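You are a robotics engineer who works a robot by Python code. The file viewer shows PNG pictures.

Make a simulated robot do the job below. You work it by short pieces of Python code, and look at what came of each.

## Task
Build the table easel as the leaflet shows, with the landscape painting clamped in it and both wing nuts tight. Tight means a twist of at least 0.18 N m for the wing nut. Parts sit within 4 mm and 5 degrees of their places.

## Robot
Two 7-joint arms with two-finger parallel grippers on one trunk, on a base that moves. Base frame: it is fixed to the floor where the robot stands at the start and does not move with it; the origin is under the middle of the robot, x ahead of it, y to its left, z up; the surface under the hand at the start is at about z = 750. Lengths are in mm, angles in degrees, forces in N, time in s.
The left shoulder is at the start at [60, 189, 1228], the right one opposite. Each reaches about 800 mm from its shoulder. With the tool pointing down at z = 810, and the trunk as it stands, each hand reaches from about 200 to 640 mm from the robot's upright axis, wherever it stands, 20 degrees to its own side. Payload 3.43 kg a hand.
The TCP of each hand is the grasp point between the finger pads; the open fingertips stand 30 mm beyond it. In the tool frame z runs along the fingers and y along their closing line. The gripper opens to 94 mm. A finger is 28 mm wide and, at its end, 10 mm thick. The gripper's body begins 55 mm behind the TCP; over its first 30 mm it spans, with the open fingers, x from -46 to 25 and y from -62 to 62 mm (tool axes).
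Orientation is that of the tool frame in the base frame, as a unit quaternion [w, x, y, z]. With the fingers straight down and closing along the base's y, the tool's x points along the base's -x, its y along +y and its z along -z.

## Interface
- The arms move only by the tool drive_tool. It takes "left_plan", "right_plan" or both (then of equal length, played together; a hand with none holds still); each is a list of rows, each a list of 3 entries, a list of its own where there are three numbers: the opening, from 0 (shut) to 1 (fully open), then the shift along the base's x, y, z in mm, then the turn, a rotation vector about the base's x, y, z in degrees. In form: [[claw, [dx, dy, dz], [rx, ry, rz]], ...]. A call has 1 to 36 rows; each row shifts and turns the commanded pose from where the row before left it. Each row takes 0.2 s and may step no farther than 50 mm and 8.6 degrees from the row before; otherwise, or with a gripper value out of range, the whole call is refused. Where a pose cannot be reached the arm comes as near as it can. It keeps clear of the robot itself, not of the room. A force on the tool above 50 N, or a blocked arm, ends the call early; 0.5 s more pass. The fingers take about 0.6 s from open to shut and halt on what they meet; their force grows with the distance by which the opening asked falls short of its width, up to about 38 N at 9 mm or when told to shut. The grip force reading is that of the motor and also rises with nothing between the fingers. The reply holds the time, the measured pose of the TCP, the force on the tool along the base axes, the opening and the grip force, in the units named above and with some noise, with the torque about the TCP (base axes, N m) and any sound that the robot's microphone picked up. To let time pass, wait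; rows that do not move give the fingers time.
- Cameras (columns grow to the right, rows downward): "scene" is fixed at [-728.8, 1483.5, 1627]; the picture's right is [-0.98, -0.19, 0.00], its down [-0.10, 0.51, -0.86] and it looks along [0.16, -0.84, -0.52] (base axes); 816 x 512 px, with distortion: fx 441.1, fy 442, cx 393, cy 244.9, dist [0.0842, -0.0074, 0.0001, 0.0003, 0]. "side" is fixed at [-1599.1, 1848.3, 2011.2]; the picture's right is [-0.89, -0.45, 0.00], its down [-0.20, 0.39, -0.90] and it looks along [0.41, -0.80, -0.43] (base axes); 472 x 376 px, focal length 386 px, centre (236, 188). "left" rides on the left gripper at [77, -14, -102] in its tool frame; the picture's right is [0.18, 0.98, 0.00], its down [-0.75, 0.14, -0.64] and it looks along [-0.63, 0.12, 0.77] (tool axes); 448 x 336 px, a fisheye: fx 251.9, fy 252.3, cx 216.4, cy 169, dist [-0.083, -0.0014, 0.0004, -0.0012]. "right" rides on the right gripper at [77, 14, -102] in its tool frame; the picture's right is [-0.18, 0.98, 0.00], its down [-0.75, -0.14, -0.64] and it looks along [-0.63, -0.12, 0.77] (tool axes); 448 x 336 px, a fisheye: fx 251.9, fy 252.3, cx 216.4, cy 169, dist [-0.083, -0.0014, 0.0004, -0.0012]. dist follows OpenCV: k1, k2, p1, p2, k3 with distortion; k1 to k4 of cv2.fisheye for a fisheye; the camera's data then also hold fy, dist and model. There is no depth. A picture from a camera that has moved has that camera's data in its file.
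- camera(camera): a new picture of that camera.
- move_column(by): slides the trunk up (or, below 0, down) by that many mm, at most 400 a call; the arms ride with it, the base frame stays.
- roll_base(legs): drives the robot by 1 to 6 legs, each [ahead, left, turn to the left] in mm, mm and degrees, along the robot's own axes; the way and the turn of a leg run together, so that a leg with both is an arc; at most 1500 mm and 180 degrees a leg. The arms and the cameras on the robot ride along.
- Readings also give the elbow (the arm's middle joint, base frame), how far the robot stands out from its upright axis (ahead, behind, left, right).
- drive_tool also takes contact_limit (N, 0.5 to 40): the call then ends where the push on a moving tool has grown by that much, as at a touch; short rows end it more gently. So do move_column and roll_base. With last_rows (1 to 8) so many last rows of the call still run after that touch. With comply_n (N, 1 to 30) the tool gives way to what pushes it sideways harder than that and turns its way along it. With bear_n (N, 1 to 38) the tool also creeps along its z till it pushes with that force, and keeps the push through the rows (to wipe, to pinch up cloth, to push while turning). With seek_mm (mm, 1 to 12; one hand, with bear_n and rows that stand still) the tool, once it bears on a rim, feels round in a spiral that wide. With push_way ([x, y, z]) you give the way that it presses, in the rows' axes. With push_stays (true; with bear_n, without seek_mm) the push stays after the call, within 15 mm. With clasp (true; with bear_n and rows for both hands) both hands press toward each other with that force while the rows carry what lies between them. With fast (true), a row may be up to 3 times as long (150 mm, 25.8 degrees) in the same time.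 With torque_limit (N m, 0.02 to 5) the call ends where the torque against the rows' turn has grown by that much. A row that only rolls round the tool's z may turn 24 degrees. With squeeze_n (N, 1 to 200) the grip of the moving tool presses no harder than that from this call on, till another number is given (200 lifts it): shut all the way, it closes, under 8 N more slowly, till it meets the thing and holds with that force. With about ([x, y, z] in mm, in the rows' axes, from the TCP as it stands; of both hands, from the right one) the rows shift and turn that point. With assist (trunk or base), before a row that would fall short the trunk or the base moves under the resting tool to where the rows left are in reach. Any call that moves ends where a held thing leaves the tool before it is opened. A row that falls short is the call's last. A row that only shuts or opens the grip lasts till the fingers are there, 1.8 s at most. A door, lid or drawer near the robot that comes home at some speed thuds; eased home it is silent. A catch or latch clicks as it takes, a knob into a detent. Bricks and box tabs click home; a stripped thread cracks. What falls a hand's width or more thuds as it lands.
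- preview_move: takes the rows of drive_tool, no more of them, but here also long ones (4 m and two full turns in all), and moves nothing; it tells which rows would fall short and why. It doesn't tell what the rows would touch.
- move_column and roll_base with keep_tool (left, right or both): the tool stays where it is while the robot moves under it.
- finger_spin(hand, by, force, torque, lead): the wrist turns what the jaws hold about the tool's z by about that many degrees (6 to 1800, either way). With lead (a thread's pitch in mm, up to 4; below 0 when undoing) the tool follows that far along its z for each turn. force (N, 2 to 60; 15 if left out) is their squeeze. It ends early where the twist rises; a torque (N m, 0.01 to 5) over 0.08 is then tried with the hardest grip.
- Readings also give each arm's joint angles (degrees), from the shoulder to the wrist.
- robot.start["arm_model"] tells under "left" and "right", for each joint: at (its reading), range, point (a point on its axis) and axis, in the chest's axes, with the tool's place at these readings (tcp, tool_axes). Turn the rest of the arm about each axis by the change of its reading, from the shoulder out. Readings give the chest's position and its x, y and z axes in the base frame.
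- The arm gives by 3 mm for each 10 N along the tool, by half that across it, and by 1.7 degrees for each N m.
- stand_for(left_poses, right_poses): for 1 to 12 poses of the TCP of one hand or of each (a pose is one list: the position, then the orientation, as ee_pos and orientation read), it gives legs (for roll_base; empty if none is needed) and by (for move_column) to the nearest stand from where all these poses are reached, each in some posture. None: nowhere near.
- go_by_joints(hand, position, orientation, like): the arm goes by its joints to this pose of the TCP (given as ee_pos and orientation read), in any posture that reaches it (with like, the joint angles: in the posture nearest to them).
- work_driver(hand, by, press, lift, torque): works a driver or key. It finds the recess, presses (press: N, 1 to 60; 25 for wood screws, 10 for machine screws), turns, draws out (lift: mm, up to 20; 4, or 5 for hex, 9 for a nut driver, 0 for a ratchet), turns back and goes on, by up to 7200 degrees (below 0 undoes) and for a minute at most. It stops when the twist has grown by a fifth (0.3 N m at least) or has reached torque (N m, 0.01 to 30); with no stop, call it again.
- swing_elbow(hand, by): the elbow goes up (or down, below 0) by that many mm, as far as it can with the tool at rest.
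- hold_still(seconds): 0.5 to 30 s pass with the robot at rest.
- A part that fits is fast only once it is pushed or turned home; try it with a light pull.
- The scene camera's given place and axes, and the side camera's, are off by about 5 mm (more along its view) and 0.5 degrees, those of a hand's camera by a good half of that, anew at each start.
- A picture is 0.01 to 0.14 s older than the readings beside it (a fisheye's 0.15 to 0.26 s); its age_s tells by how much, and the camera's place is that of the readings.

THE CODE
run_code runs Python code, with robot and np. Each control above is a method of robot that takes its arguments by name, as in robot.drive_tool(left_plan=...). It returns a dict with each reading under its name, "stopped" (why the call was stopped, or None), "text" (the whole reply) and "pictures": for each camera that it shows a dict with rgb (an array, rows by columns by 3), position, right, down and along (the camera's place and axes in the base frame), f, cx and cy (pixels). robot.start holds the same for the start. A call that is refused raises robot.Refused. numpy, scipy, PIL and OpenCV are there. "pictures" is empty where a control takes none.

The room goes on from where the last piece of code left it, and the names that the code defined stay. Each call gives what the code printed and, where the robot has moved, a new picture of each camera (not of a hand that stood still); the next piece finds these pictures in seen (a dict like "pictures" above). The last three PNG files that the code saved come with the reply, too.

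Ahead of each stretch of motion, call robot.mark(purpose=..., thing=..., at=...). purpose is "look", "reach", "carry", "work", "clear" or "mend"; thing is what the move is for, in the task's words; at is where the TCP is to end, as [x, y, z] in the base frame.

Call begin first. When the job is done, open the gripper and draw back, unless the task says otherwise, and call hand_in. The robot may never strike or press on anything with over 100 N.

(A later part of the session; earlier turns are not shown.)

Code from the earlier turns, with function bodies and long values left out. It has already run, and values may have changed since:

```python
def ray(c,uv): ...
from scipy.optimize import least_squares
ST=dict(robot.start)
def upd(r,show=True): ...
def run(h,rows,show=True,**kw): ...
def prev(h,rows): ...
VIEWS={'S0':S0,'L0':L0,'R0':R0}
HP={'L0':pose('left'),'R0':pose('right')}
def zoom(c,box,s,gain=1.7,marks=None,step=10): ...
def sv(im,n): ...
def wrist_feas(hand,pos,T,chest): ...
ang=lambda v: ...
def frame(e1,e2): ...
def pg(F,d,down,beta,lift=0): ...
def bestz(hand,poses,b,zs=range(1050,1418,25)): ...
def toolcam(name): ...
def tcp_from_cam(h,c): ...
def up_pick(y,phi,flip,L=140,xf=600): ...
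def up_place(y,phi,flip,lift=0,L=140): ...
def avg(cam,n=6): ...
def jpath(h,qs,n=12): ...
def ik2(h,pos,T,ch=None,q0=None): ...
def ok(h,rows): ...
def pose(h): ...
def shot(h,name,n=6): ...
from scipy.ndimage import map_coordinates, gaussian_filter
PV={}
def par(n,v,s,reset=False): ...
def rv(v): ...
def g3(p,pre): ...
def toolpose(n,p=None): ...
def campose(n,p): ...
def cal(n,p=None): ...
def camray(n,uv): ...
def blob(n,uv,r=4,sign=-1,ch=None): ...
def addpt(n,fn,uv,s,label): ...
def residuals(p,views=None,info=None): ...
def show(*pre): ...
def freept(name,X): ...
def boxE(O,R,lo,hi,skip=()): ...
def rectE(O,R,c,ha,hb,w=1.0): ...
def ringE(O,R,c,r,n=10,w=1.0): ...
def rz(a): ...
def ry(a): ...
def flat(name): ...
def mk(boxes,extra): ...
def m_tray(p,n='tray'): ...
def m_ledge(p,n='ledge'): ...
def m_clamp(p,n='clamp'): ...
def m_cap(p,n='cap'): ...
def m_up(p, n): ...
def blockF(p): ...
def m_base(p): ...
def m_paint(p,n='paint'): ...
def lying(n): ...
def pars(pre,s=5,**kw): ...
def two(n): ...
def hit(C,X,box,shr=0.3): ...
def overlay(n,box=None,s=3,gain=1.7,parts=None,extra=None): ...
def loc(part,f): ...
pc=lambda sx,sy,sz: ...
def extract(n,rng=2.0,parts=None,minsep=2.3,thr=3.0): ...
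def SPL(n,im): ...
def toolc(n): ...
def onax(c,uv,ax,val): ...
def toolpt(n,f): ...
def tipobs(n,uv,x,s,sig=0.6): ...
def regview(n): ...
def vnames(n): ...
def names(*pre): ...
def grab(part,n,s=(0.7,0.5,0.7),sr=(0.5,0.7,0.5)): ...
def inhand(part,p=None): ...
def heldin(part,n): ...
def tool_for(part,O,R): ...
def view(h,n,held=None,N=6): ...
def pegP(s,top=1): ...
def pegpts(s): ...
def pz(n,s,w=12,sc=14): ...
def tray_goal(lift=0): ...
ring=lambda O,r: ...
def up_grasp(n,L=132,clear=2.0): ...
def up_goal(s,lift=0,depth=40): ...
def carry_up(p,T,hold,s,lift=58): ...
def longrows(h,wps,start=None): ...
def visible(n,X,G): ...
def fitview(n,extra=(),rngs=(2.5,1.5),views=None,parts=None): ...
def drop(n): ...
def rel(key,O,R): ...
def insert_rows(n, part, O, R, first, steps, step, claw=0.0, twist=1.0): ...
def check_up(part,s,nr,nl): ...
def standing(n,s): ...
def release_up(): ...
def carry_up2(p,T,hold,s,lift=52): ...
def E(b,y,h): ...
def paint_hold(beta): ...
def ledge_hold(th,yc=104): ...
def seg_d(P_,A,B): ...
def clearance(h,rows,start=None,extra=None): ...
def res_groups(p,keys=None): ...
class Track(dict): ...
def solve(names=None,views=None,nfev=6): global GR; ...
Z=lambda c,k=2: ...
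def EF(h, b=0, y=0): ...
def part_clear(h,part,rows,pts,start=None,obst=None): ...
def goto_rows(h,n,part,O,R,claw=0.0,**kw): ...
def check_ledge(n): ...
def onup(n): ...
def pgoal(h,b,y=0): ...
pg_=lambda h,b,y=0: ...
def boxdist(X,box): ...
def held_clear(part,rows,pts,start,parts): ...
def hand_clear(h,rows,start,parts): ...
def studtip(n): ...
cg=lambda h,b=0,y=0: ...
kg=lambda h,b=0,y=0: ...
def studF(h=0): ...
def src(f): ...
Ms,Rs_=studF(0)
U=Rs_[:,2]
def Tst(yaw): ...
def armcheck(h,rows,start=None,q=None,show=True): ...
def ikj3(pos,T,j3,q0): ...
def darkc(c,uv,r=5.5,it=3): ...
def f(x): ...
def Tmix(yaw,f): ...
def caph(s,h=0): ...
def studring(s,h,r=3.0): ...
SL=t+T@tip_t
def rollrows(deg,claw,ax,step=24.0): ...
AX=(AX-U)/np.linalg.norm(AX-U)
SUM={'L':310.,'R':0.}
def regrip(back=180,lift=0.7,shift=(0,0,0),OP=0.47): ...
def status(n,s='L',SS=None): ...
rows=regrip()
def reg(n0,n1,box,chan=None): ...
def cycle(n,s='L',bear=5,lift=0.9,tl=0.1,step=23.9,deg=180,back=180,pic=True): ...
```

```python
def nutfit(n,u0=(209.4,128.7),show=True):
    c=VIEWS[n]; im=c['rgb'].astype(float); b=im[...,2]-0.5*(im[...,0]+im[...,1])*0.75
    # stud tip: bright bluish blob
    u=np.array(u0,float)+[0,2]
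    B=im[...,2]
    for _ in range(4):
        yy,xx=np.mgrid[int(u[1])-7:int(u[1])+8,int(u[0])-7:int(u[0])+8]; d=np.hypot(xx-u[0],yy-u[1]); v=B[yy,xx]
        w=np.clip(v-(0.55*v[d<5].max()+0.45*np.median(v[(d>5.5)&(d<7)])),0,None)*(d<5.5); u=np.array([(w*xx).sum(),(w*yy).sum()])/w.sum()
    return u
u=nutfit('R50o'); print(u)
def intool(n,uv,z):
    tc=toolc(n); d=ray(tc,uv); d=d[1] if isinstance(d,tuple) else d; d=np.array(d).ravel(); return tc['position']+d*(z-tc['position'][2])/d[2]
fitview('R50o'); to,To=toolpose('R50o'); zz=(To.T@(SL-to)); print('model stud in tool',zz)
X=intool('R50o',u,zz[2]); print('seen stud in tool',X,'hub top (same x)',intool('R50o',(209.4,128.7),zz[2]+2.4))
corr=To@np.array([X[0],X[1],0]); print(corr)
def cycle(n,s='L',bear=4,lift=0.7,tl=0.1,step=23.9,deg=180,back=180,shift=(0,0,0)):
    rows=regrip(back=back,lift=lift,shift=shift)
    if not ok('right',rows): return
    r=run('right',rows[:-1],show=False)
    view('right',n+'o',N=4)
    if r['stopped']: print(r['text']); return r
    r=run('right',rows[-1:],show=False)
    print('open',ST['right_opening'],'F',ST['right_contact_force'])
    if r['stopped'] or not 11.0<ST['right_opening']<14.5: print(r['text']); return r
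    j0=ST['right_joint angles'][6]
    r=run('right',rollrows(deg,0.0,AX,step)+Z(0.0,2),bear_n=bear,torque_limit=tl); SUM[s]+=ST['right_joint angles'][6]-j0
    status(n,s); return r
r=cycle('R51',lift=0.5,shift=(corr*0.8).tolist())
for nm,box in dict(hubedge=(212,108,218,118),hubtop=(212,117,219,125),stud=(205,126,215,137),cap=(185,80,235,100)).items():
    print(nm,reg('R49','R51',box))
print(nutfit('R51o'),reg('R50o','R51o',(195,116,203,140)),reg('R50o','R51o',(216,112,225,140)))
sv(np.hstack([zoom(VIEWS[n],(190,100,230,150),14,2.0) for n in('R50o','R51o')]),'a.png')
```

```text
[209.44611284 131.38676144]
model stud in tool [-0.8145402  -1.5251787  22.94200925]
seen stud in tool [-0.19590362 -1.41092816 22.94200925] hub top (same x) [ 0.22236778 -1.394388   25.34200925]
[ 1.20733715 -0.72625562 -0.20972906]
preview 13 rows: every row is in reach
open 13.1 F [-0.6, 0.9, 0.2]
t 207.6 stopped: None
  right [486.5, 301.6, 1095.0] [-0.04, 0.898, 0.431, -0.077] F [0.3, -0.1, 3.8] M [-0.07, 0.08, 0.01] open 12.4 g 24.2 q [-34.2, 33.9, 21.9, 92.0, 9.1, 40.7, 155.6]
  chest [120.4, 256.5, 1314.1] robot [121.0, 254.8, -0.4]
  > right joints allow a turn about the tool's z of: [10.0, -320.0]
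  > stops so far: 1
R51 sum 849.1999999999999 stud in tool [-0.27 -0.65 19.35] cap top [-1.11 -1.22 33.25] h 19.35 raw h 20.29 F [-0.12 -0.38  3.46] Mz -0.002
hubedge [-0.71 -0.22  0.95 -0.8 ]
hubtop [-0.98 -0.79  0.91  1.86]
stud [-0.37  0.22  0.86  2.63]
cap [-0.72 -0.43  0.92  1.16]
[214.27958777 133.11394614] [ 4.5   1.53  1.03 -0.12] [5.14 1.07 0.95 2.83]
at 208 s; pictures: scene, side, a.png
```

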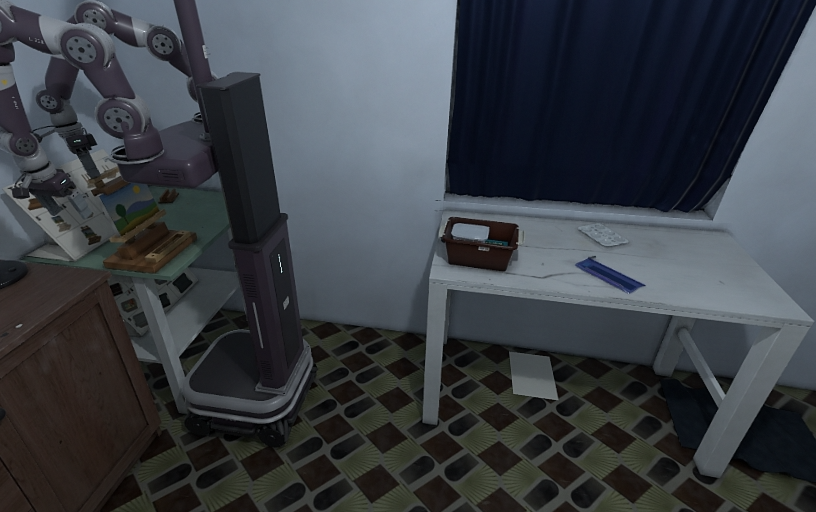

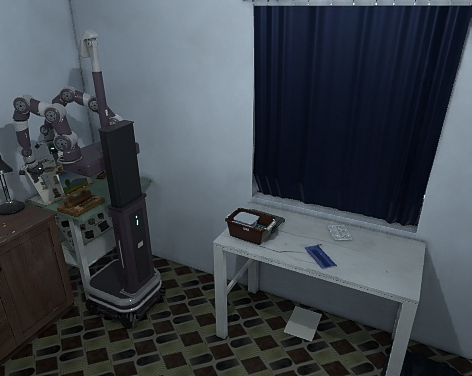

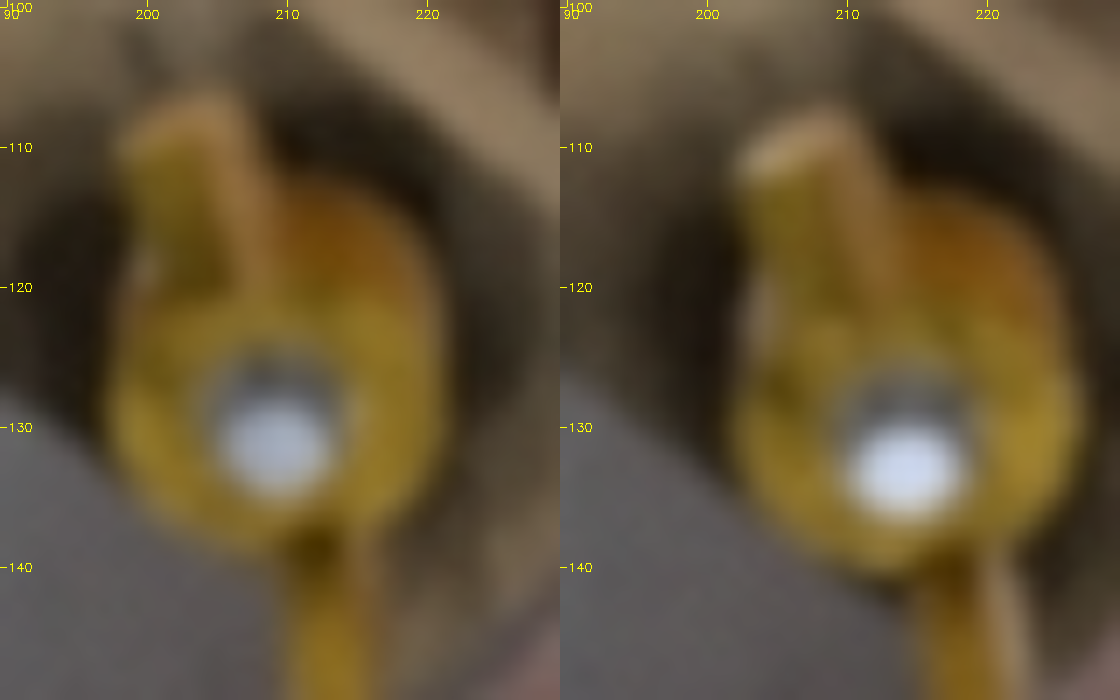

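```python
def cycle(n,s='L',bear=3,lift=0.9,tl=0.1,step=20,deg=180,back=180,shift=(0,0,0),sq=18):
    rows=regrip(back=back,lift=lift,shift=shift)
    if not ok('right',rows): return
    r=run('right',rows[:-1],show=False)
    view('right',n+'o',N=4)
    if r['stopped']: print(r['text']); return r
    r=run('right',rows[-1:],show=False,squeeze_n=sq)
    print('open',ST['right_opening'],'F',ST['right_contact_force'],'stud px',np.round(nutfit(n+'o',(211.8,130)),1))
    if r['stopped'] or not 11.0<ST['right_opening']<15: print(r['text']); return r
    j0=ST['right_joint angles'][6]
    r=run('right',rollrows(deg,0.0,AX,step)+Z(0.0,2),bear_n=bear,torque_limit=tl); SUM[s]+=ST['right_joint angles'][6]-j0
    status(n,s); return r
r=cycle('R52',lift=1.8,shift=(-corr*0.35).tolist())
ns=['R51','R52']
if not r['stopped']:
    r=cycle('R53',lift=0.9); ns.append('R53')
sv(np.hstack([zoom(VIEWS[n+'o'],(190,100,230,150),12,2.0) for n in ns]),'a.png')
sv(np.hstack([zoom(VIEWS[n],(190,100,230,150),12,2.4) for n in ns]),'b.png')
```

```text
preview 13 rows: every row is in reach
open 12.8 F [-1.3, 0.6, -0.2] stud px [211.3 132.3]
t 215.4 stopped: None
  right [486.2, 299.8, 1095.0] [-0.042, 0.898, 0.431, -0.079] F [0.4, -0.2, 2.1] M [0.05, -0.07, 0.02] open 12.7 g 18.3 q [-34.2, 33.4, 22.9, 91.2, 9.1, 41.0, 155.6]
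  chest [120.6, 256.5, 1314.1] robot [121.0, 254.8, -0.4]
  > right joints allow a turn about the tool's z of: [10.0, -320.0]
  > stops so far: 1
R52 sum 1028.5 stud in tool [-0.17 -0.06 20.37] cap top [-1.03 -0.64 34.26] h 20.37 raw h 20.47 F [-0.23 -0.07  2.95] Mz 0.029
preview 13 rows: every row is in reach
open 12.3 F [0.2, -0.2, 1.7] stud px [210.5 131.8]
t 223.4 stopped: None
  right [485.2, 301.3, 1095.9] [-0.039, 0.898, 0.432, -0.077] F [1.7, -0.6, 2.3] M [-0.03, 0.05, -0.01] open 12.3 g 17.4 q [-34.3, 32.9, 23.9, 90.8, 9.0, 40.9, 155.8]
  chest [120.4, 256.5, 1314.1] robot [121.0, 254.8, -0.4]
  > right joints allow a turn about the tool's z of: [10.0, -320.0]
  > stops so far: 1
R53 sum 1208.1 stud in tool [ 0.22  0.31 20.54] cap top [-0.68 -0.31 34.43] h 20.54 raw h 20.72 F [ 0.2  -0.13  2.9 ] Mz -0.015
at 223 s; pictures: scene, side, a.png, b.png
```

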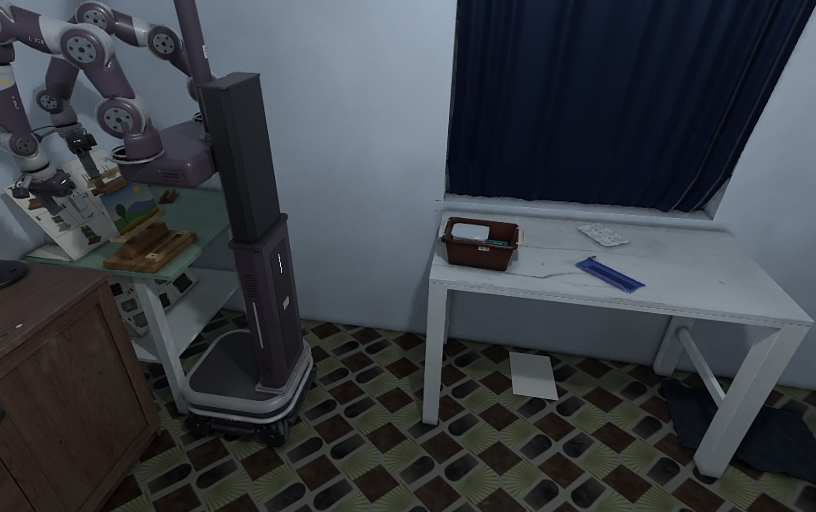

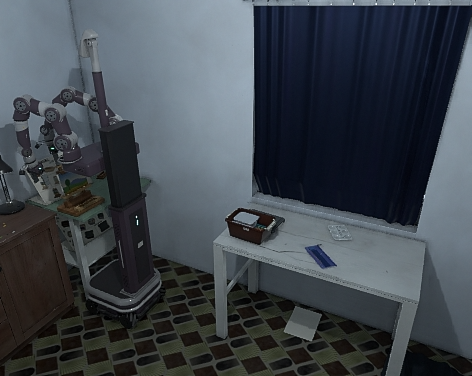

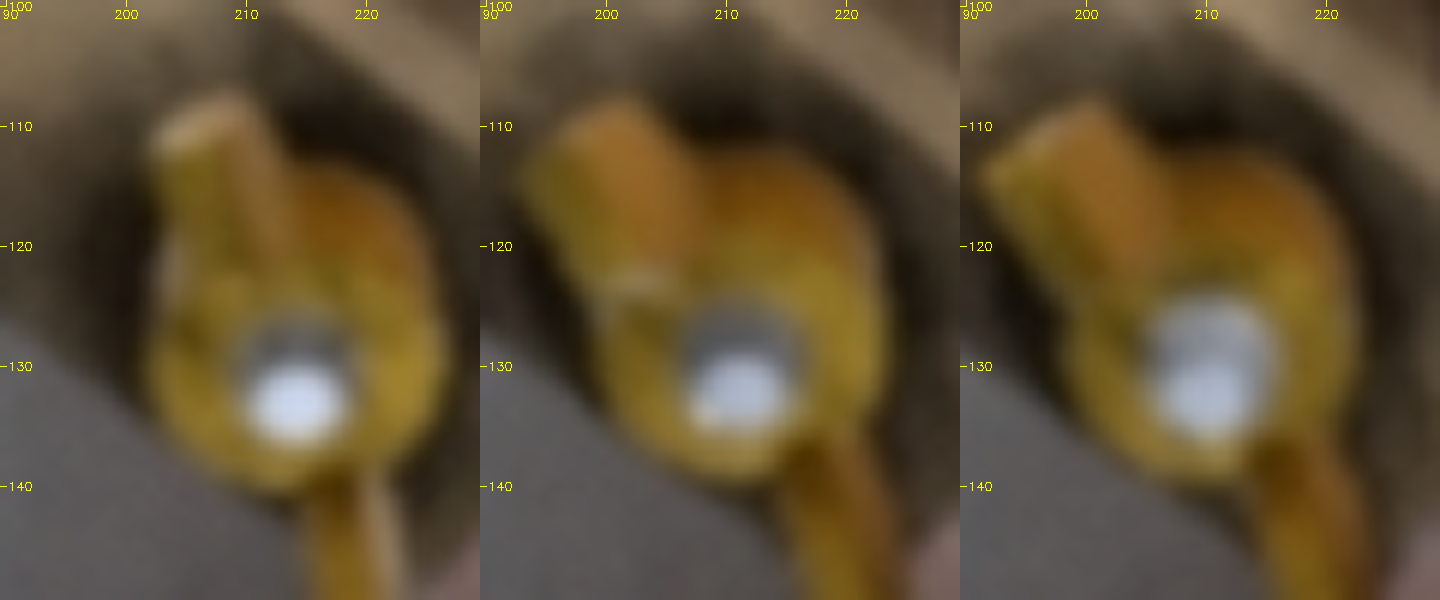

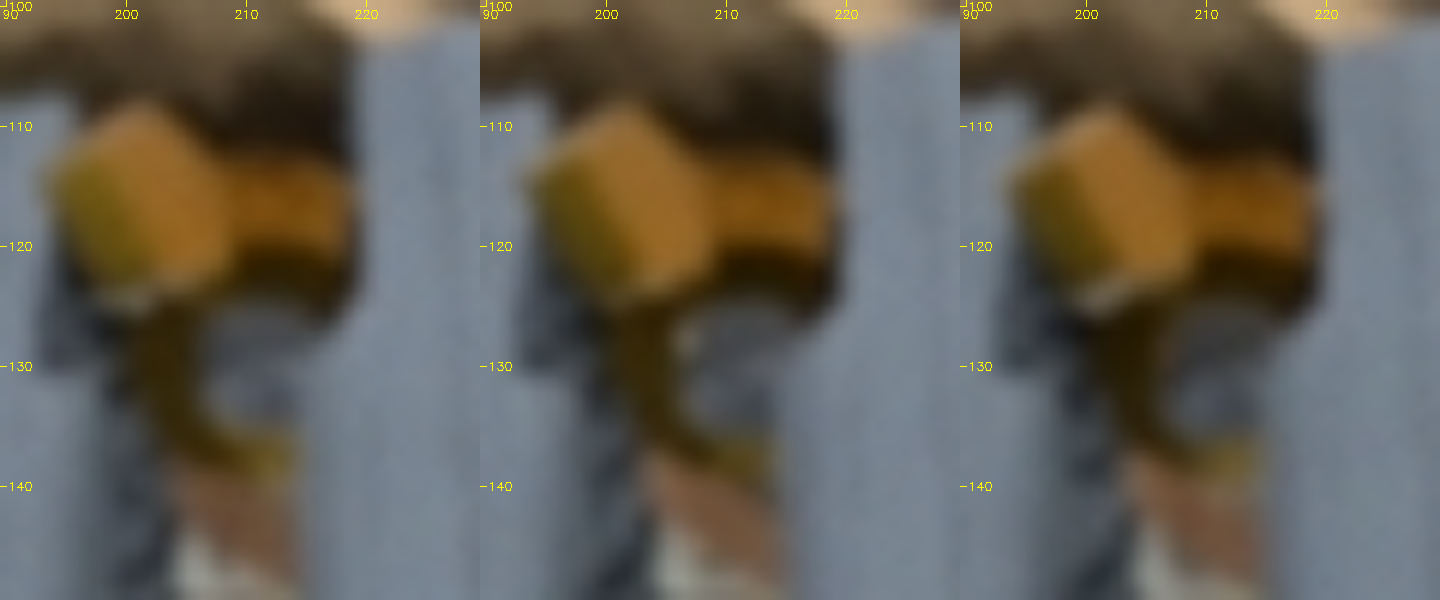

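```python
def edgev(n,us,v0,v1,fn,sign):
    im=VIEWS[n]['rgb'].astype(float); g=fn(im); vs=np.arange(v0,v1,0.05); out=[]
    for u in us:
        pr=map_coordinates(g,[vs,np.full_like(vs,u)],order=3); d=sign*(pr[20:]-pr[:-20]); j=np.argmax(d); out.append(vs[j+10])
    return np.mean(out)
Rr=lambda im:im[...,0]; Bb=lambda im:im[...,2]; BY=lambda im:im[...,2]/(im[...,0]+im[...,1]+5)
for n,u0 in (('R50o',209.4),('R51o',214.3),('R52o',211.3),('R53o',210.4)):
    near=edgev(n,u0+np.array([2,3,4.]),108,116,Rr,1); far=edgev(n,u0+np.array([-3,-2,-1.]),137,143,Rr,-1)
    sfar=edgev(n,u0+np.array([-1,0,1.]),132,139,Bb,-1); snear=edgev(n,u0+np.array([-1,0,1.]),121,128,BY,1)
    print(n,'near',round(near,2),'far',round(far,2),'studfar',round(sfar,2),'bore near',round(snear,2),'prot',round(sfar-near,2),round(sfar-far,2),round(sfar-snear,2))
for n in ('R47','R48','R49','R50','R51','R52','R53'):
    u0=211.5
    near=edgev(n,u0+np.array([2,3,4.]),108,116,Rr,1); sfar=edgev(n,u0+np.array([-1,0,1.]),131,139,Bb,-1); snear=edgev(n,u0+np.array([-1,0,1.]),121,129,BY,1)
    print(n,'near',round(near,2),'studfar',round(sfar,2),'bore near',round(snear,2),'prot',round(sfar-near,2),round(sfar-snear,2))
sv(np.hstack([zoom(VIEWS[n],(175,85,250,175),6,2.0) for n in ('R51o','R52o','R53o')]),'a.png')
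```

```text
R50o near 112.05 far 138.67 studfar 134.85 bore near 124.93 prot 22.8 -3.82 9.92
R51o near 113.08 far 140.35 studfar 136.32 bore near 125.6 prot 23.23 -4.03 10.72
R52o near 111.78 far 139.08 studfar 135.3 bore near 124.43 prot 23.52 -3.78 10.87
R53o near 111.83 far 139.28 studfar 135.98 bore near 123.48 prot 24.15 -3.3 12.5
R47 near 112.43 studfar 133.48 bore near 126.88 prot 21.05 6.6
R48 near 112.67 studfar 134.83 bore near 124.95 prot 22.17 9.88
R49 near 112.87 studfar 134.85 bore near 124.83 prot 21.98 10.02
R50 near 110.87 studfar 133.67 bore near 126.52 prot 22.8 7.15
R51 near 112.92 studfar 136.03 bore near 124.0 prot 23.12 12.03
R52 near 112.7 studfar 135.95 bore near 123.55 prot 23.25 12.4
R53 near 112.8 studfar 135.93 bore near 124.07 prot 23.13 11.87
at 223 s; pictures: a.png
```

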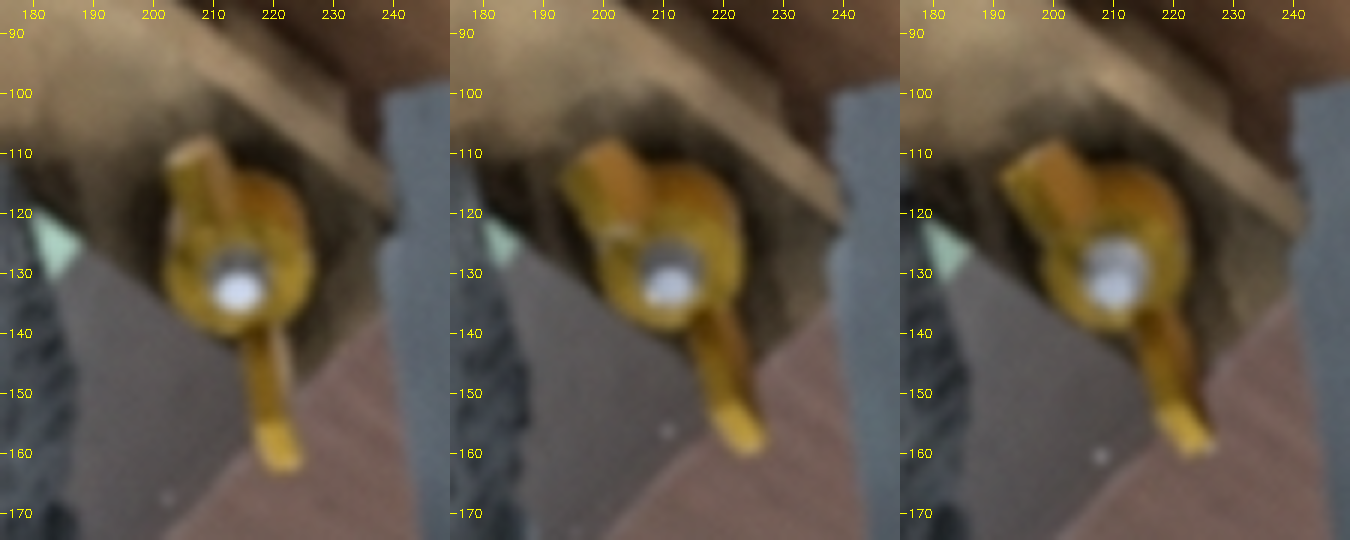

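```python
def prot(n):
    u0=nutfit(n,(211.8,131))[0]
    near=edgev(n,u0+np.array([2,3,4.]),106,118,Rr,1); sfar=edgev(n,u0+np.array([-1,0,1.]),131,142,Bb,-1); return round(near,2),round(sfar-near,2)
ns=[]
for n in ('R54','R55'):
    r=cycle(n,lift=0.9); ns.append(n); print(prot(n+'o'))
    if r['stopped']: break
sv(np.hstack([zoom(VIEWS[n+'o'],(185,100,235,165),10,2.0) for n in ns]),'a.png')
sv(np.hstack([zoom(VIEWS[n],(190,100,230,150),12,2.4) for n in ns]),'b.png')
```

```text
preview 13 rows: every row is in reach
open 12.4 F [-0.4, 0.6, 0.1] stud px [212.3 131.3]
t 231.0 stopped: None
  right [485.6, 301.3, 1095.5] [-0.041, 0.898, 0.431, -0.078] F [0.4, -0.8, 3.0] M [0.0, 0.0, 0.03] open 12.4 g 17.5 q [-34.3, 32.7, 24.5, 90.2, 9.0, 41.1, 155.6]
  chest [120.4, 256.5, 1314.1] robot [121.0, 254.8, -0.4]
  > right joints allow a turn about the tool's z of: [10.0, -320.0]
  > stops so far: 1
R54 sum 1387.3999999999999 stud in tool [ 0.44  0.49 19.26] cap top [-0.46 -0.13 33.15] h 19.26 raw h 19.0 F [-0.37 -0.41  2.57] Mz 0.03
(np.float64(111.72), np.float64(23.93))
preview 13 rows: every row is in reach
open 12.7 F [0.5, -0.1, -0.3] stud px [211.3 132.4]
t 238.2 stopped: stopped in row 5 (right hand): the torque grew by the amount asked; the commanded pose is now the measured one
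  right [486.4, 302.8, 1093.7] [-0.086, 0.208, 0.974, -0.017] F [0.7, 0.1, -0.5] M [0.0, 0.01, -0.07] open 12.4 g 18.4 q [-34.4, 31.4, 27.4, 87.9, 8.5, 42.0, 51.6]
  chest [120.5, 256.6, 1314.1] robot [121.0, 254.8, -0.4]
  > right joints allow a turn about the tool's z of: [120.0, -220.0]
  > stops so far: 1
  > stopped in row 5 (right hand): the torque grew by the amount asked; the commanded pose is now the measured one
R55 sum 1462.8999999999999 stud in tool [ 1.000e-02 -6.700e-01  1.973e+01] cap top [ 0.83 -1.28 33.63] h 19.72 raw h 19.39 F [ 0.02 -0.03  0.52] Mz -0.069
(np.float64(111.32), np.float64(24.77))
at 238 s; pictures: scene, right, side, a.png, b.png
```

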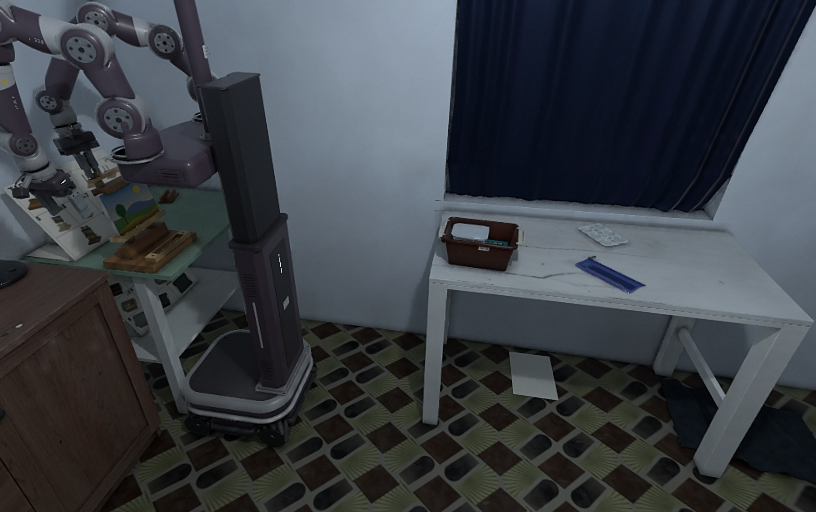

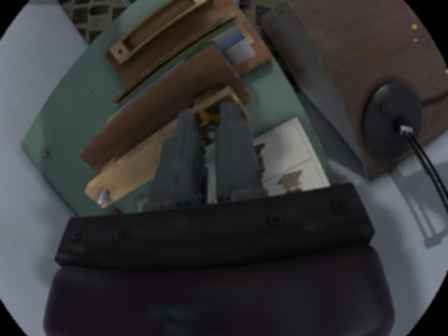

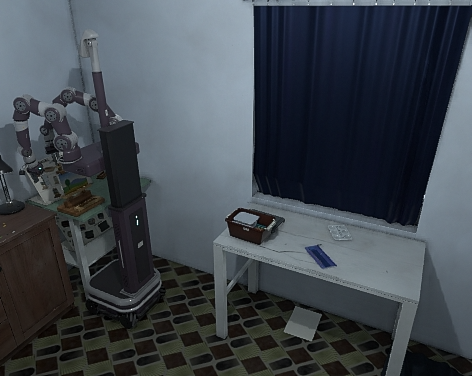

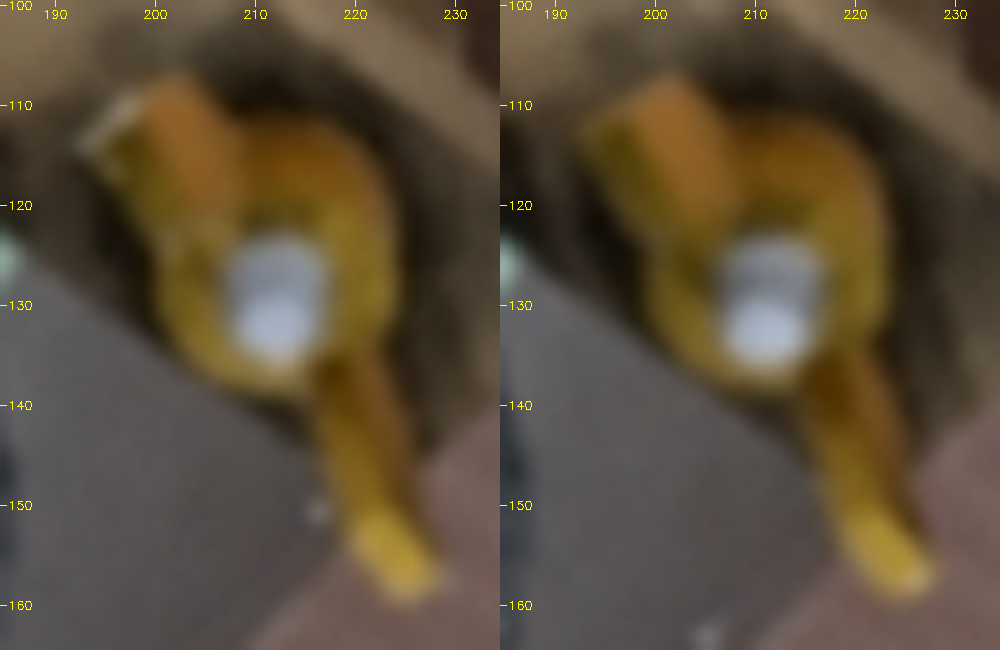

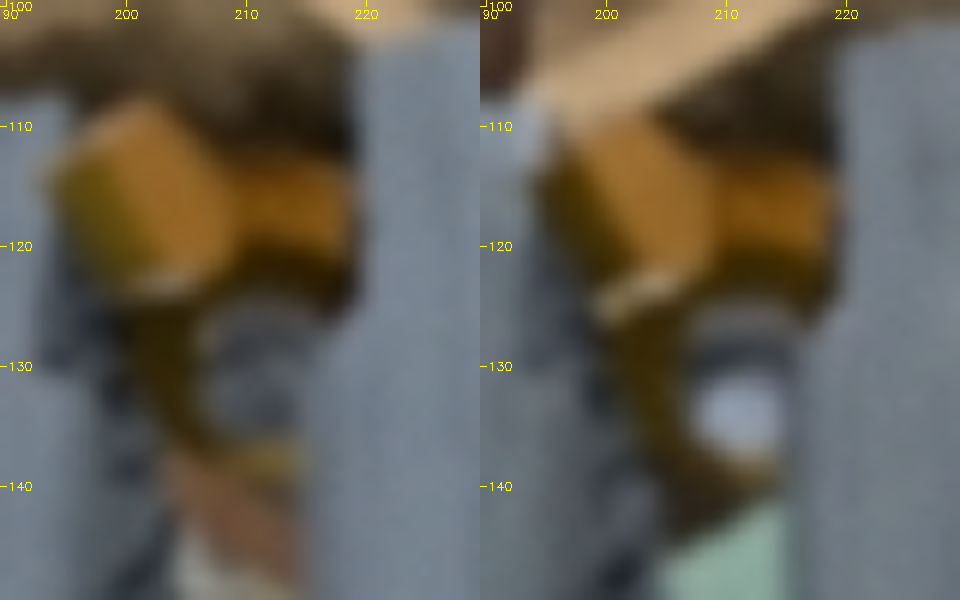

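```python
def mz(k=4):
    v=[]
    for i in range(k):
        upd(robot.hold_still(seconds=0.5),False); v.append(float(np.array(ST['right_torque'])@U))
    return np.round(v,3),round(float(np.mean(v)),3)
print(mz(3),ST['right_mean force'],ST['right_joint angles'])
view('left','L34'); fitview('L34'); print({k:round(PV[k],2) for k in names('L34')})
print(reg('L33','L34',(155,60,270,160)))
sv(overlay('L34',(130,40,300,210),5),'a.png'); sv(overlay('R55',(60,0,300,230),4),'b.png')
```

```text
(array([-0.021, -0.072, -0.03 ]), -0.041) [-0.37, 0.46, -0.19] [-34.4, 31.4, 27.4, 87.9, 8.5, 42.0, 51.5]
{'L34.tx': np.float64(-0.23), 'L34.rx': np.float64(0.02), 'L34.ty': np.float64(0.09), 'L34.ry': np.float64(-0.09), 'L34.tz': np.float64(-0.08), 'L34.rz': np.float64(0.09)}
[-0.17  0.63  1.01  0.11]
at 240 s; pictures: scene, side, a.png, b.png
```

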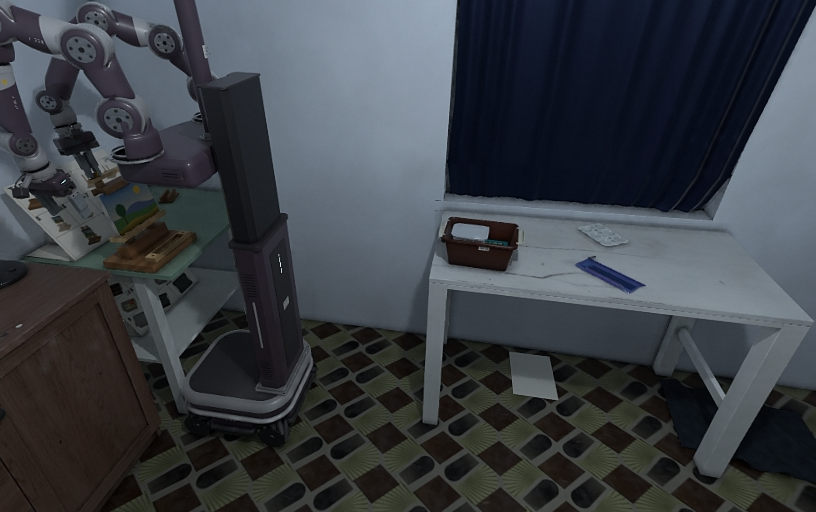

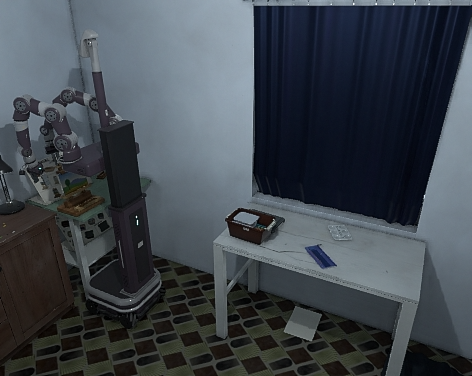

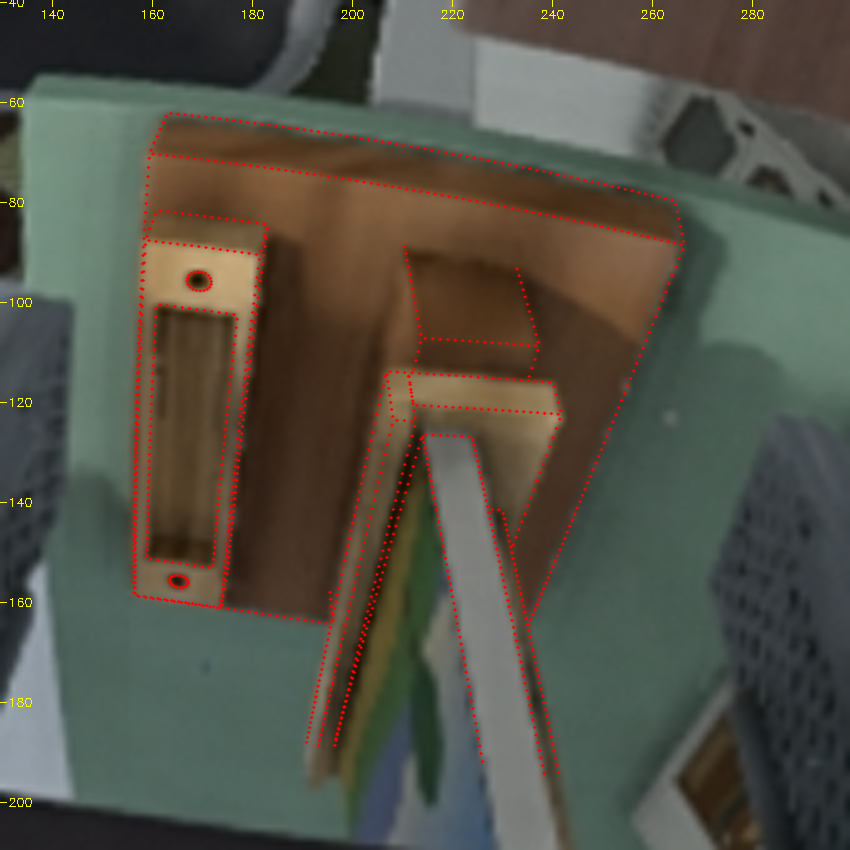

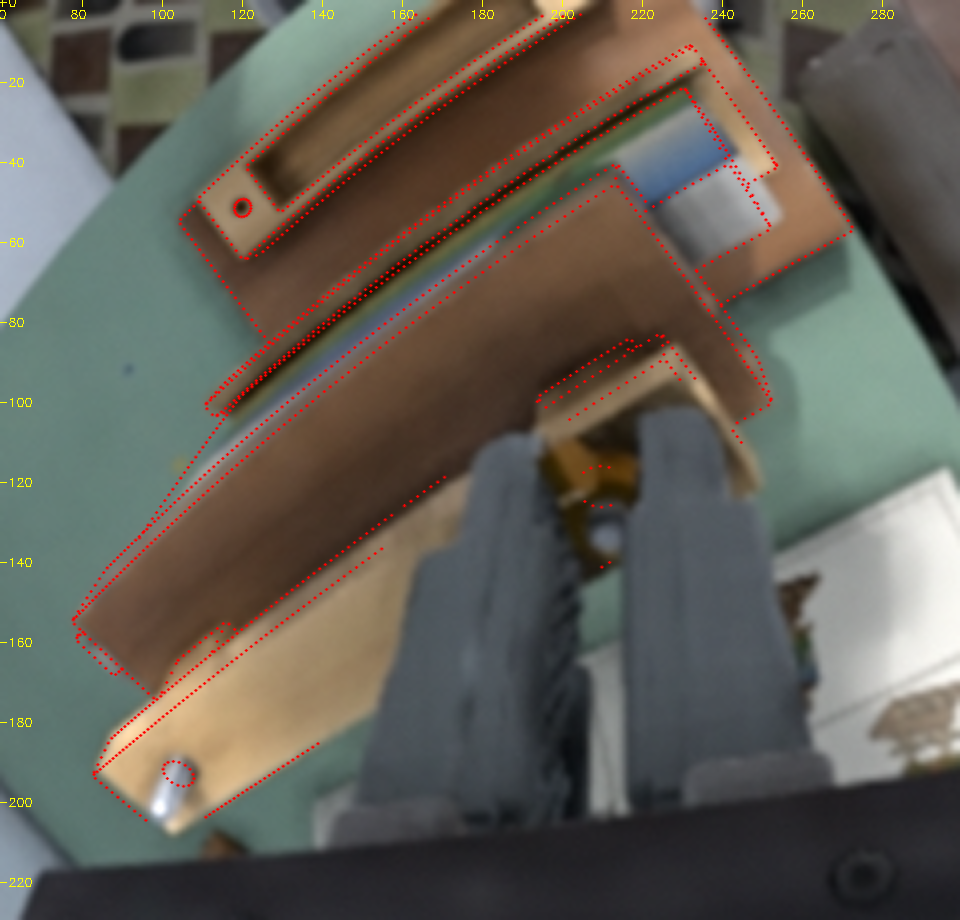

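```python
robot.mark(purpose='work',thing='wing nut',at=[float(x) for x in ST['right_ee_pos']])
j0=ST['right_joint angles'][6]
rows=Z(0.0,3)+[[0.0,[0,0,0],(AX*2.5).tolist()] for i in range(24)]+Z(0.0,2)
r=run('right',rows,bear_n=6,torque_limit=0.26,squeeze_n=200)
print('turned',ST['right_joint angles'][6]-j0); SUM['L']+=ST['right_joint angles'][6]-j0
print(mz(2),ST['right_mean force'])
status('R56'); view('left','L35'); print(reg('L34','L35',(155,60,270,160)))
sv(np.hstack([zoom(VIEWS[n],(185,100,235,150),12,2.4) for n in ('R55','R56')]),'b.png')
```

```text
t 246.5 stopped: None
  right [487.2, 302.9, 1093.4] [-0.066, 0.664, 0.743, -0.058] F [0.3, 0.8, 6.9] M [-0.06, 0.07, 0.2] open 12.3 g 38.0 q [-34.3, 32.2, 25.9, 88.8, 8.7, 41.6, 111.0]
  chest [120.1, 256.4, 1314.2] robot [121.0, 254.8, -0.4]
  > right joints allow a turn about the tool's z of: [60.0, -280.0]
  > stops so far: 1
turned 59.5
(array([0.122, 0.108]), 0.115) [0.51, -0.02, 7.16]
R56 sum 1522.3999999999999 stud in tool [-0.03 -1.74 19.76] cap top [-0.16 -2.74 33.65] h 19.75 raw h 20.66 F [-0.74 -0.01  7.14] Mz 0.108
[ 0.09 -0.02  0.95 -0.55]
at 248 s; pictures: scene, right, side, b.png
```

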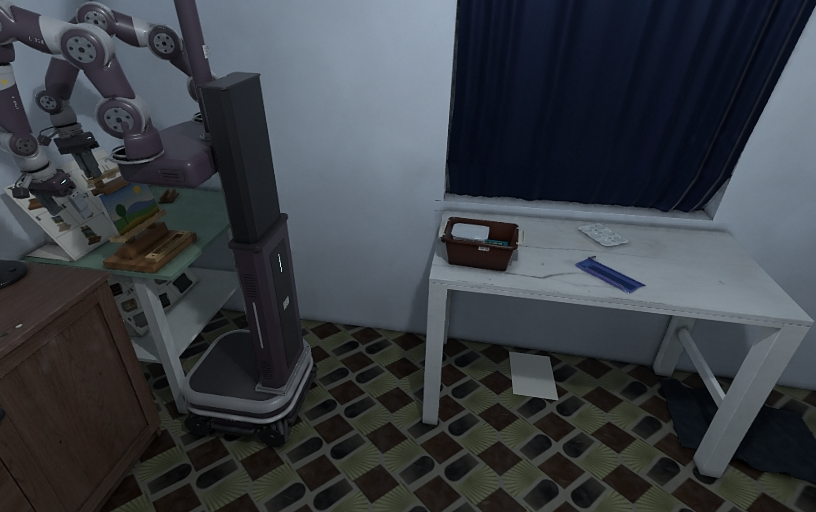

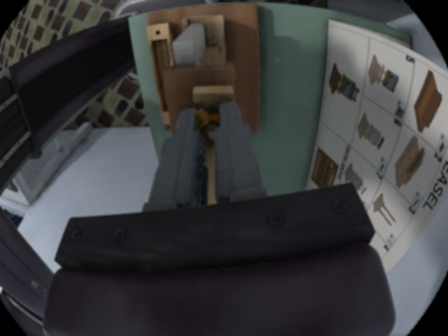

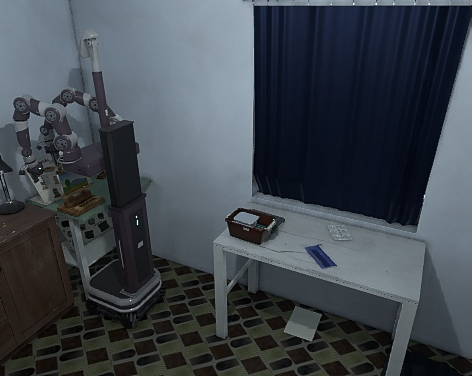

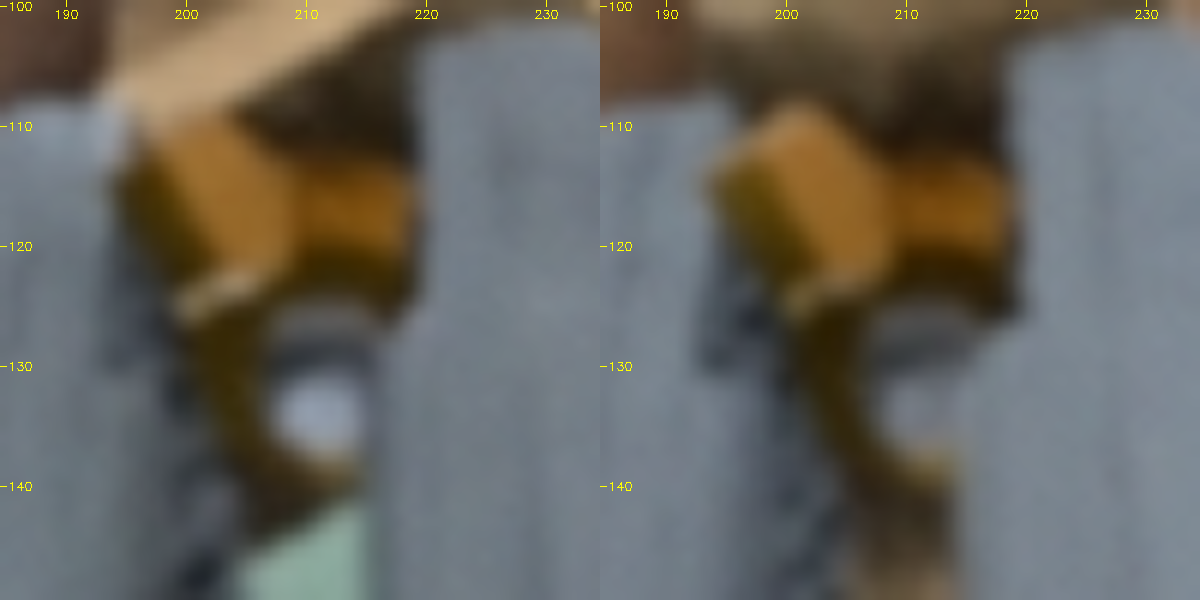

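```python
j0=ST['right_joint angles'][6]
rows=[[0.0,(-Rs_[:,0]*(0.2 if i<5 else 0)).tolist(),(AX*2.5).tolist()] for i in range(21)]
if ok('right',rows):
    r=run('right',rows,bear_n=6,torque_limit=0.16)
    print('turned',ST['right_joint angles'][6]-j0,'Mz',np.array(ST['right_torque'])@U); SUM['L']+=ST['right_joint angles'][6]-j0
    print(mz(2),ST['right_mean force'])
    status('R57'); view('left','L36'); print(reg('L34','L36',(155,60,270,160)))
    sv(np.hstack([zoom(VIEWS[n],(185,100,235,150),12,2.4) for n in ('R56','R57')]),'b.png')
```

```text
preview 21 rows: every row is in reach
t 248.6 stopped: stopped in row 3 (right hand): the torque grew by the amount asked; the commanded pose is now the measured one
  right [487.8, 303.0, 1094.5] [-0.063, 0.688, 0.721, -0.061] F [-1.1, 0.4, 0.9] M [-0.01, 0.06, -0.11] open 12.3 g 38.2 q [-34.4, 32.2, 25.8, 88.9, 8.5, 41.7, 114.8]
  chest [120.7, 256.6, 1314.0] robot [121.0, 254.8, -0.4]
  > right joints allow a turn about the tool's z of: [50.0, -280.0]
  > stops so far: 1
  > stopped in row 3 (right hand): the torque grew by the amount asked; the commanded pose is now the measured one
turned 3.5999999999999943 Mz -0.11017877821345542
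(array([-0.036, -0.049]), -0.042) [-0.4, 0.06, 0.2]
R57 sum 1525.9999999999998 stud in tool [-0.15 -1.96 19.48] cap top [-0.29 -2.95 33.38] h 19.47 raw h 19.32 F [-0.43  0.06  0.13] Mz -0.049
[ 0.04 -0.02  0.97 -0.04]
at 250 s; pictures: scene, right, side, b.png
```

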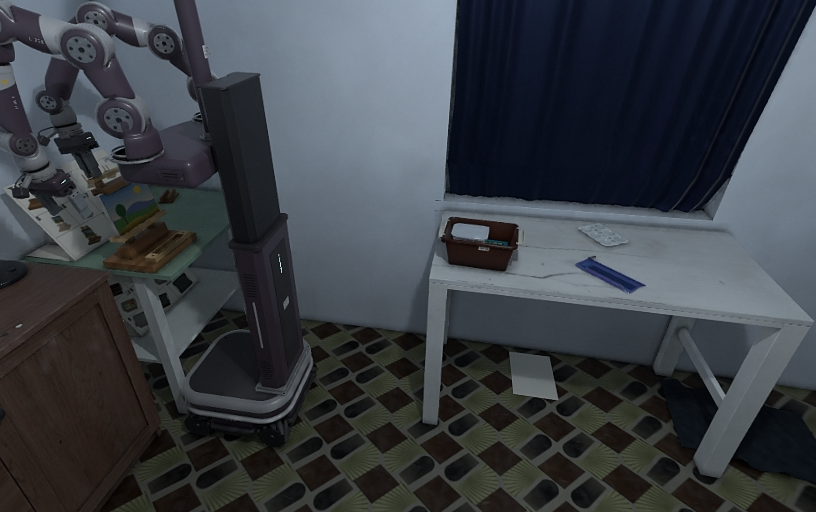

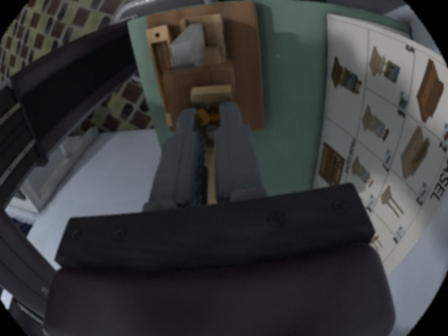

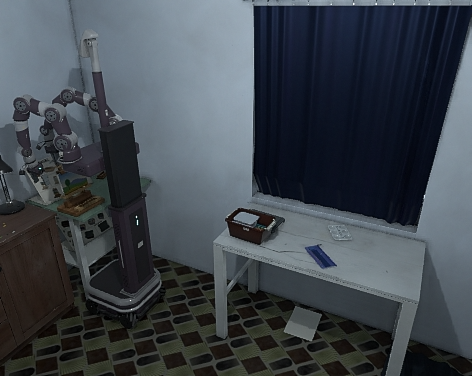

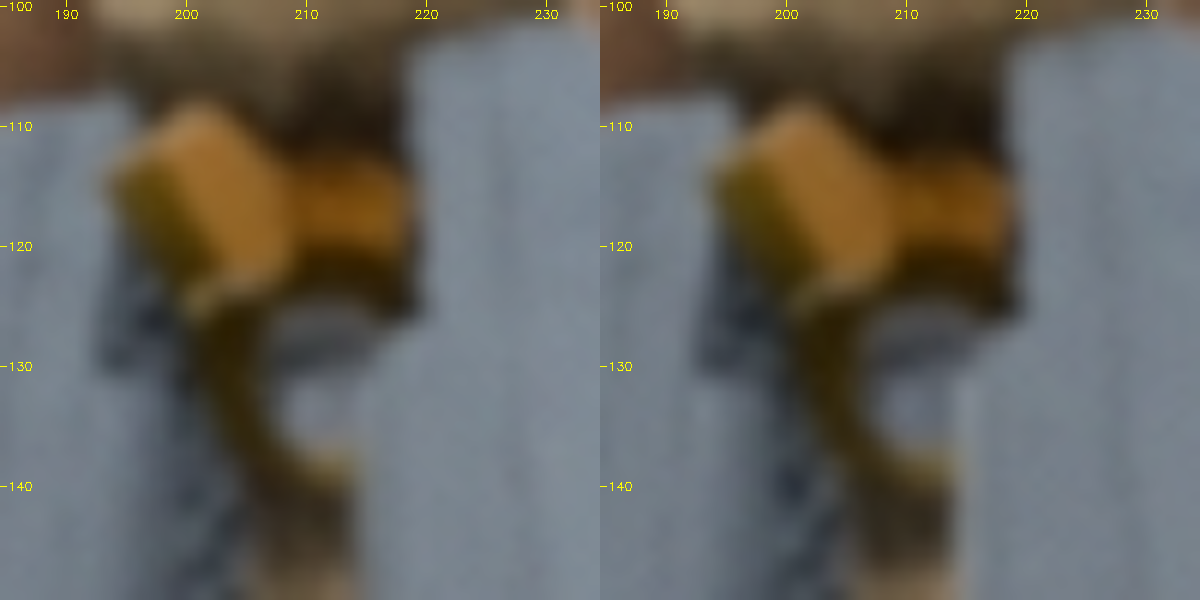

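```python
j0=ST['right_joint angles'][6]
rows=[[0.0,(-Rs_[:,0]*(0.15 if i<6 else 0)).tolist(),(AX*2.2).tolist()] for i in range(21)]
if ok('right',rows):
    r=run('right',rows,bear_n=6,torque_limit=0.29)
    print('turned',ST['right_joint angles'][6]-j0,'Mz',np.array(ST['right_torque'])@U); SUM['L']+=ST['right_joint angles'][6]-j0
    print(mz(2),ST['right_mean force'])
    status('R58'); view('left','L37'); print(reg('L34','L37',(155,60,270,160)))
    sv(np.hstack([zoom(VIEWS[n],(185,100,235,150),12,2.4) for n in ('R57','R58')]),'b.png')
```

```text
preview 21 rows: every row is in reach
t 253.1 stopped: stopped in row 8 (right hand): the torque grew by the amount asked; the commanded pose is now the measured one
  right [487.7, 302.7, 1094.5] [-0.056, 0.772, 0.629, -0.066] F [0.0, 0.7, -0.5] M [0.04, -0.04, 0.04] open 12.3 g 38.5 q [-34.3, 32.2, 25.6, 89.3, 8.8, 41.3, 128.9]
  chest [120.6, 256.6, 1314.0] robot [121.0, 254.8, -0.4]
  > right joints allow a turn about the tool's z of: [40.0, -300.0]
  > stops so far: 1
  > stopped in row 8 (right hand): the torque grew by the amount asked; the commanded pose is now the measured one
turned 14.200000000000003 Mz 0.04643041001034389
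(array([0.05 , 0.012]), 0.031) [-0.27, 0.13, -0.23]
R58 sum 1540.1999999999998 stud in tool [ 0.42 -0.82 17.12] cap top [-3.000e-02 -1.760e+00  3.102e+01] h 17.12 raw h 17.82 F [-0.23  0.13 -0.27] Mz 0.012
[ 0.07 -0.    0.96  0.01]
at 254 s; pictures: scene, right, side, b.png
```

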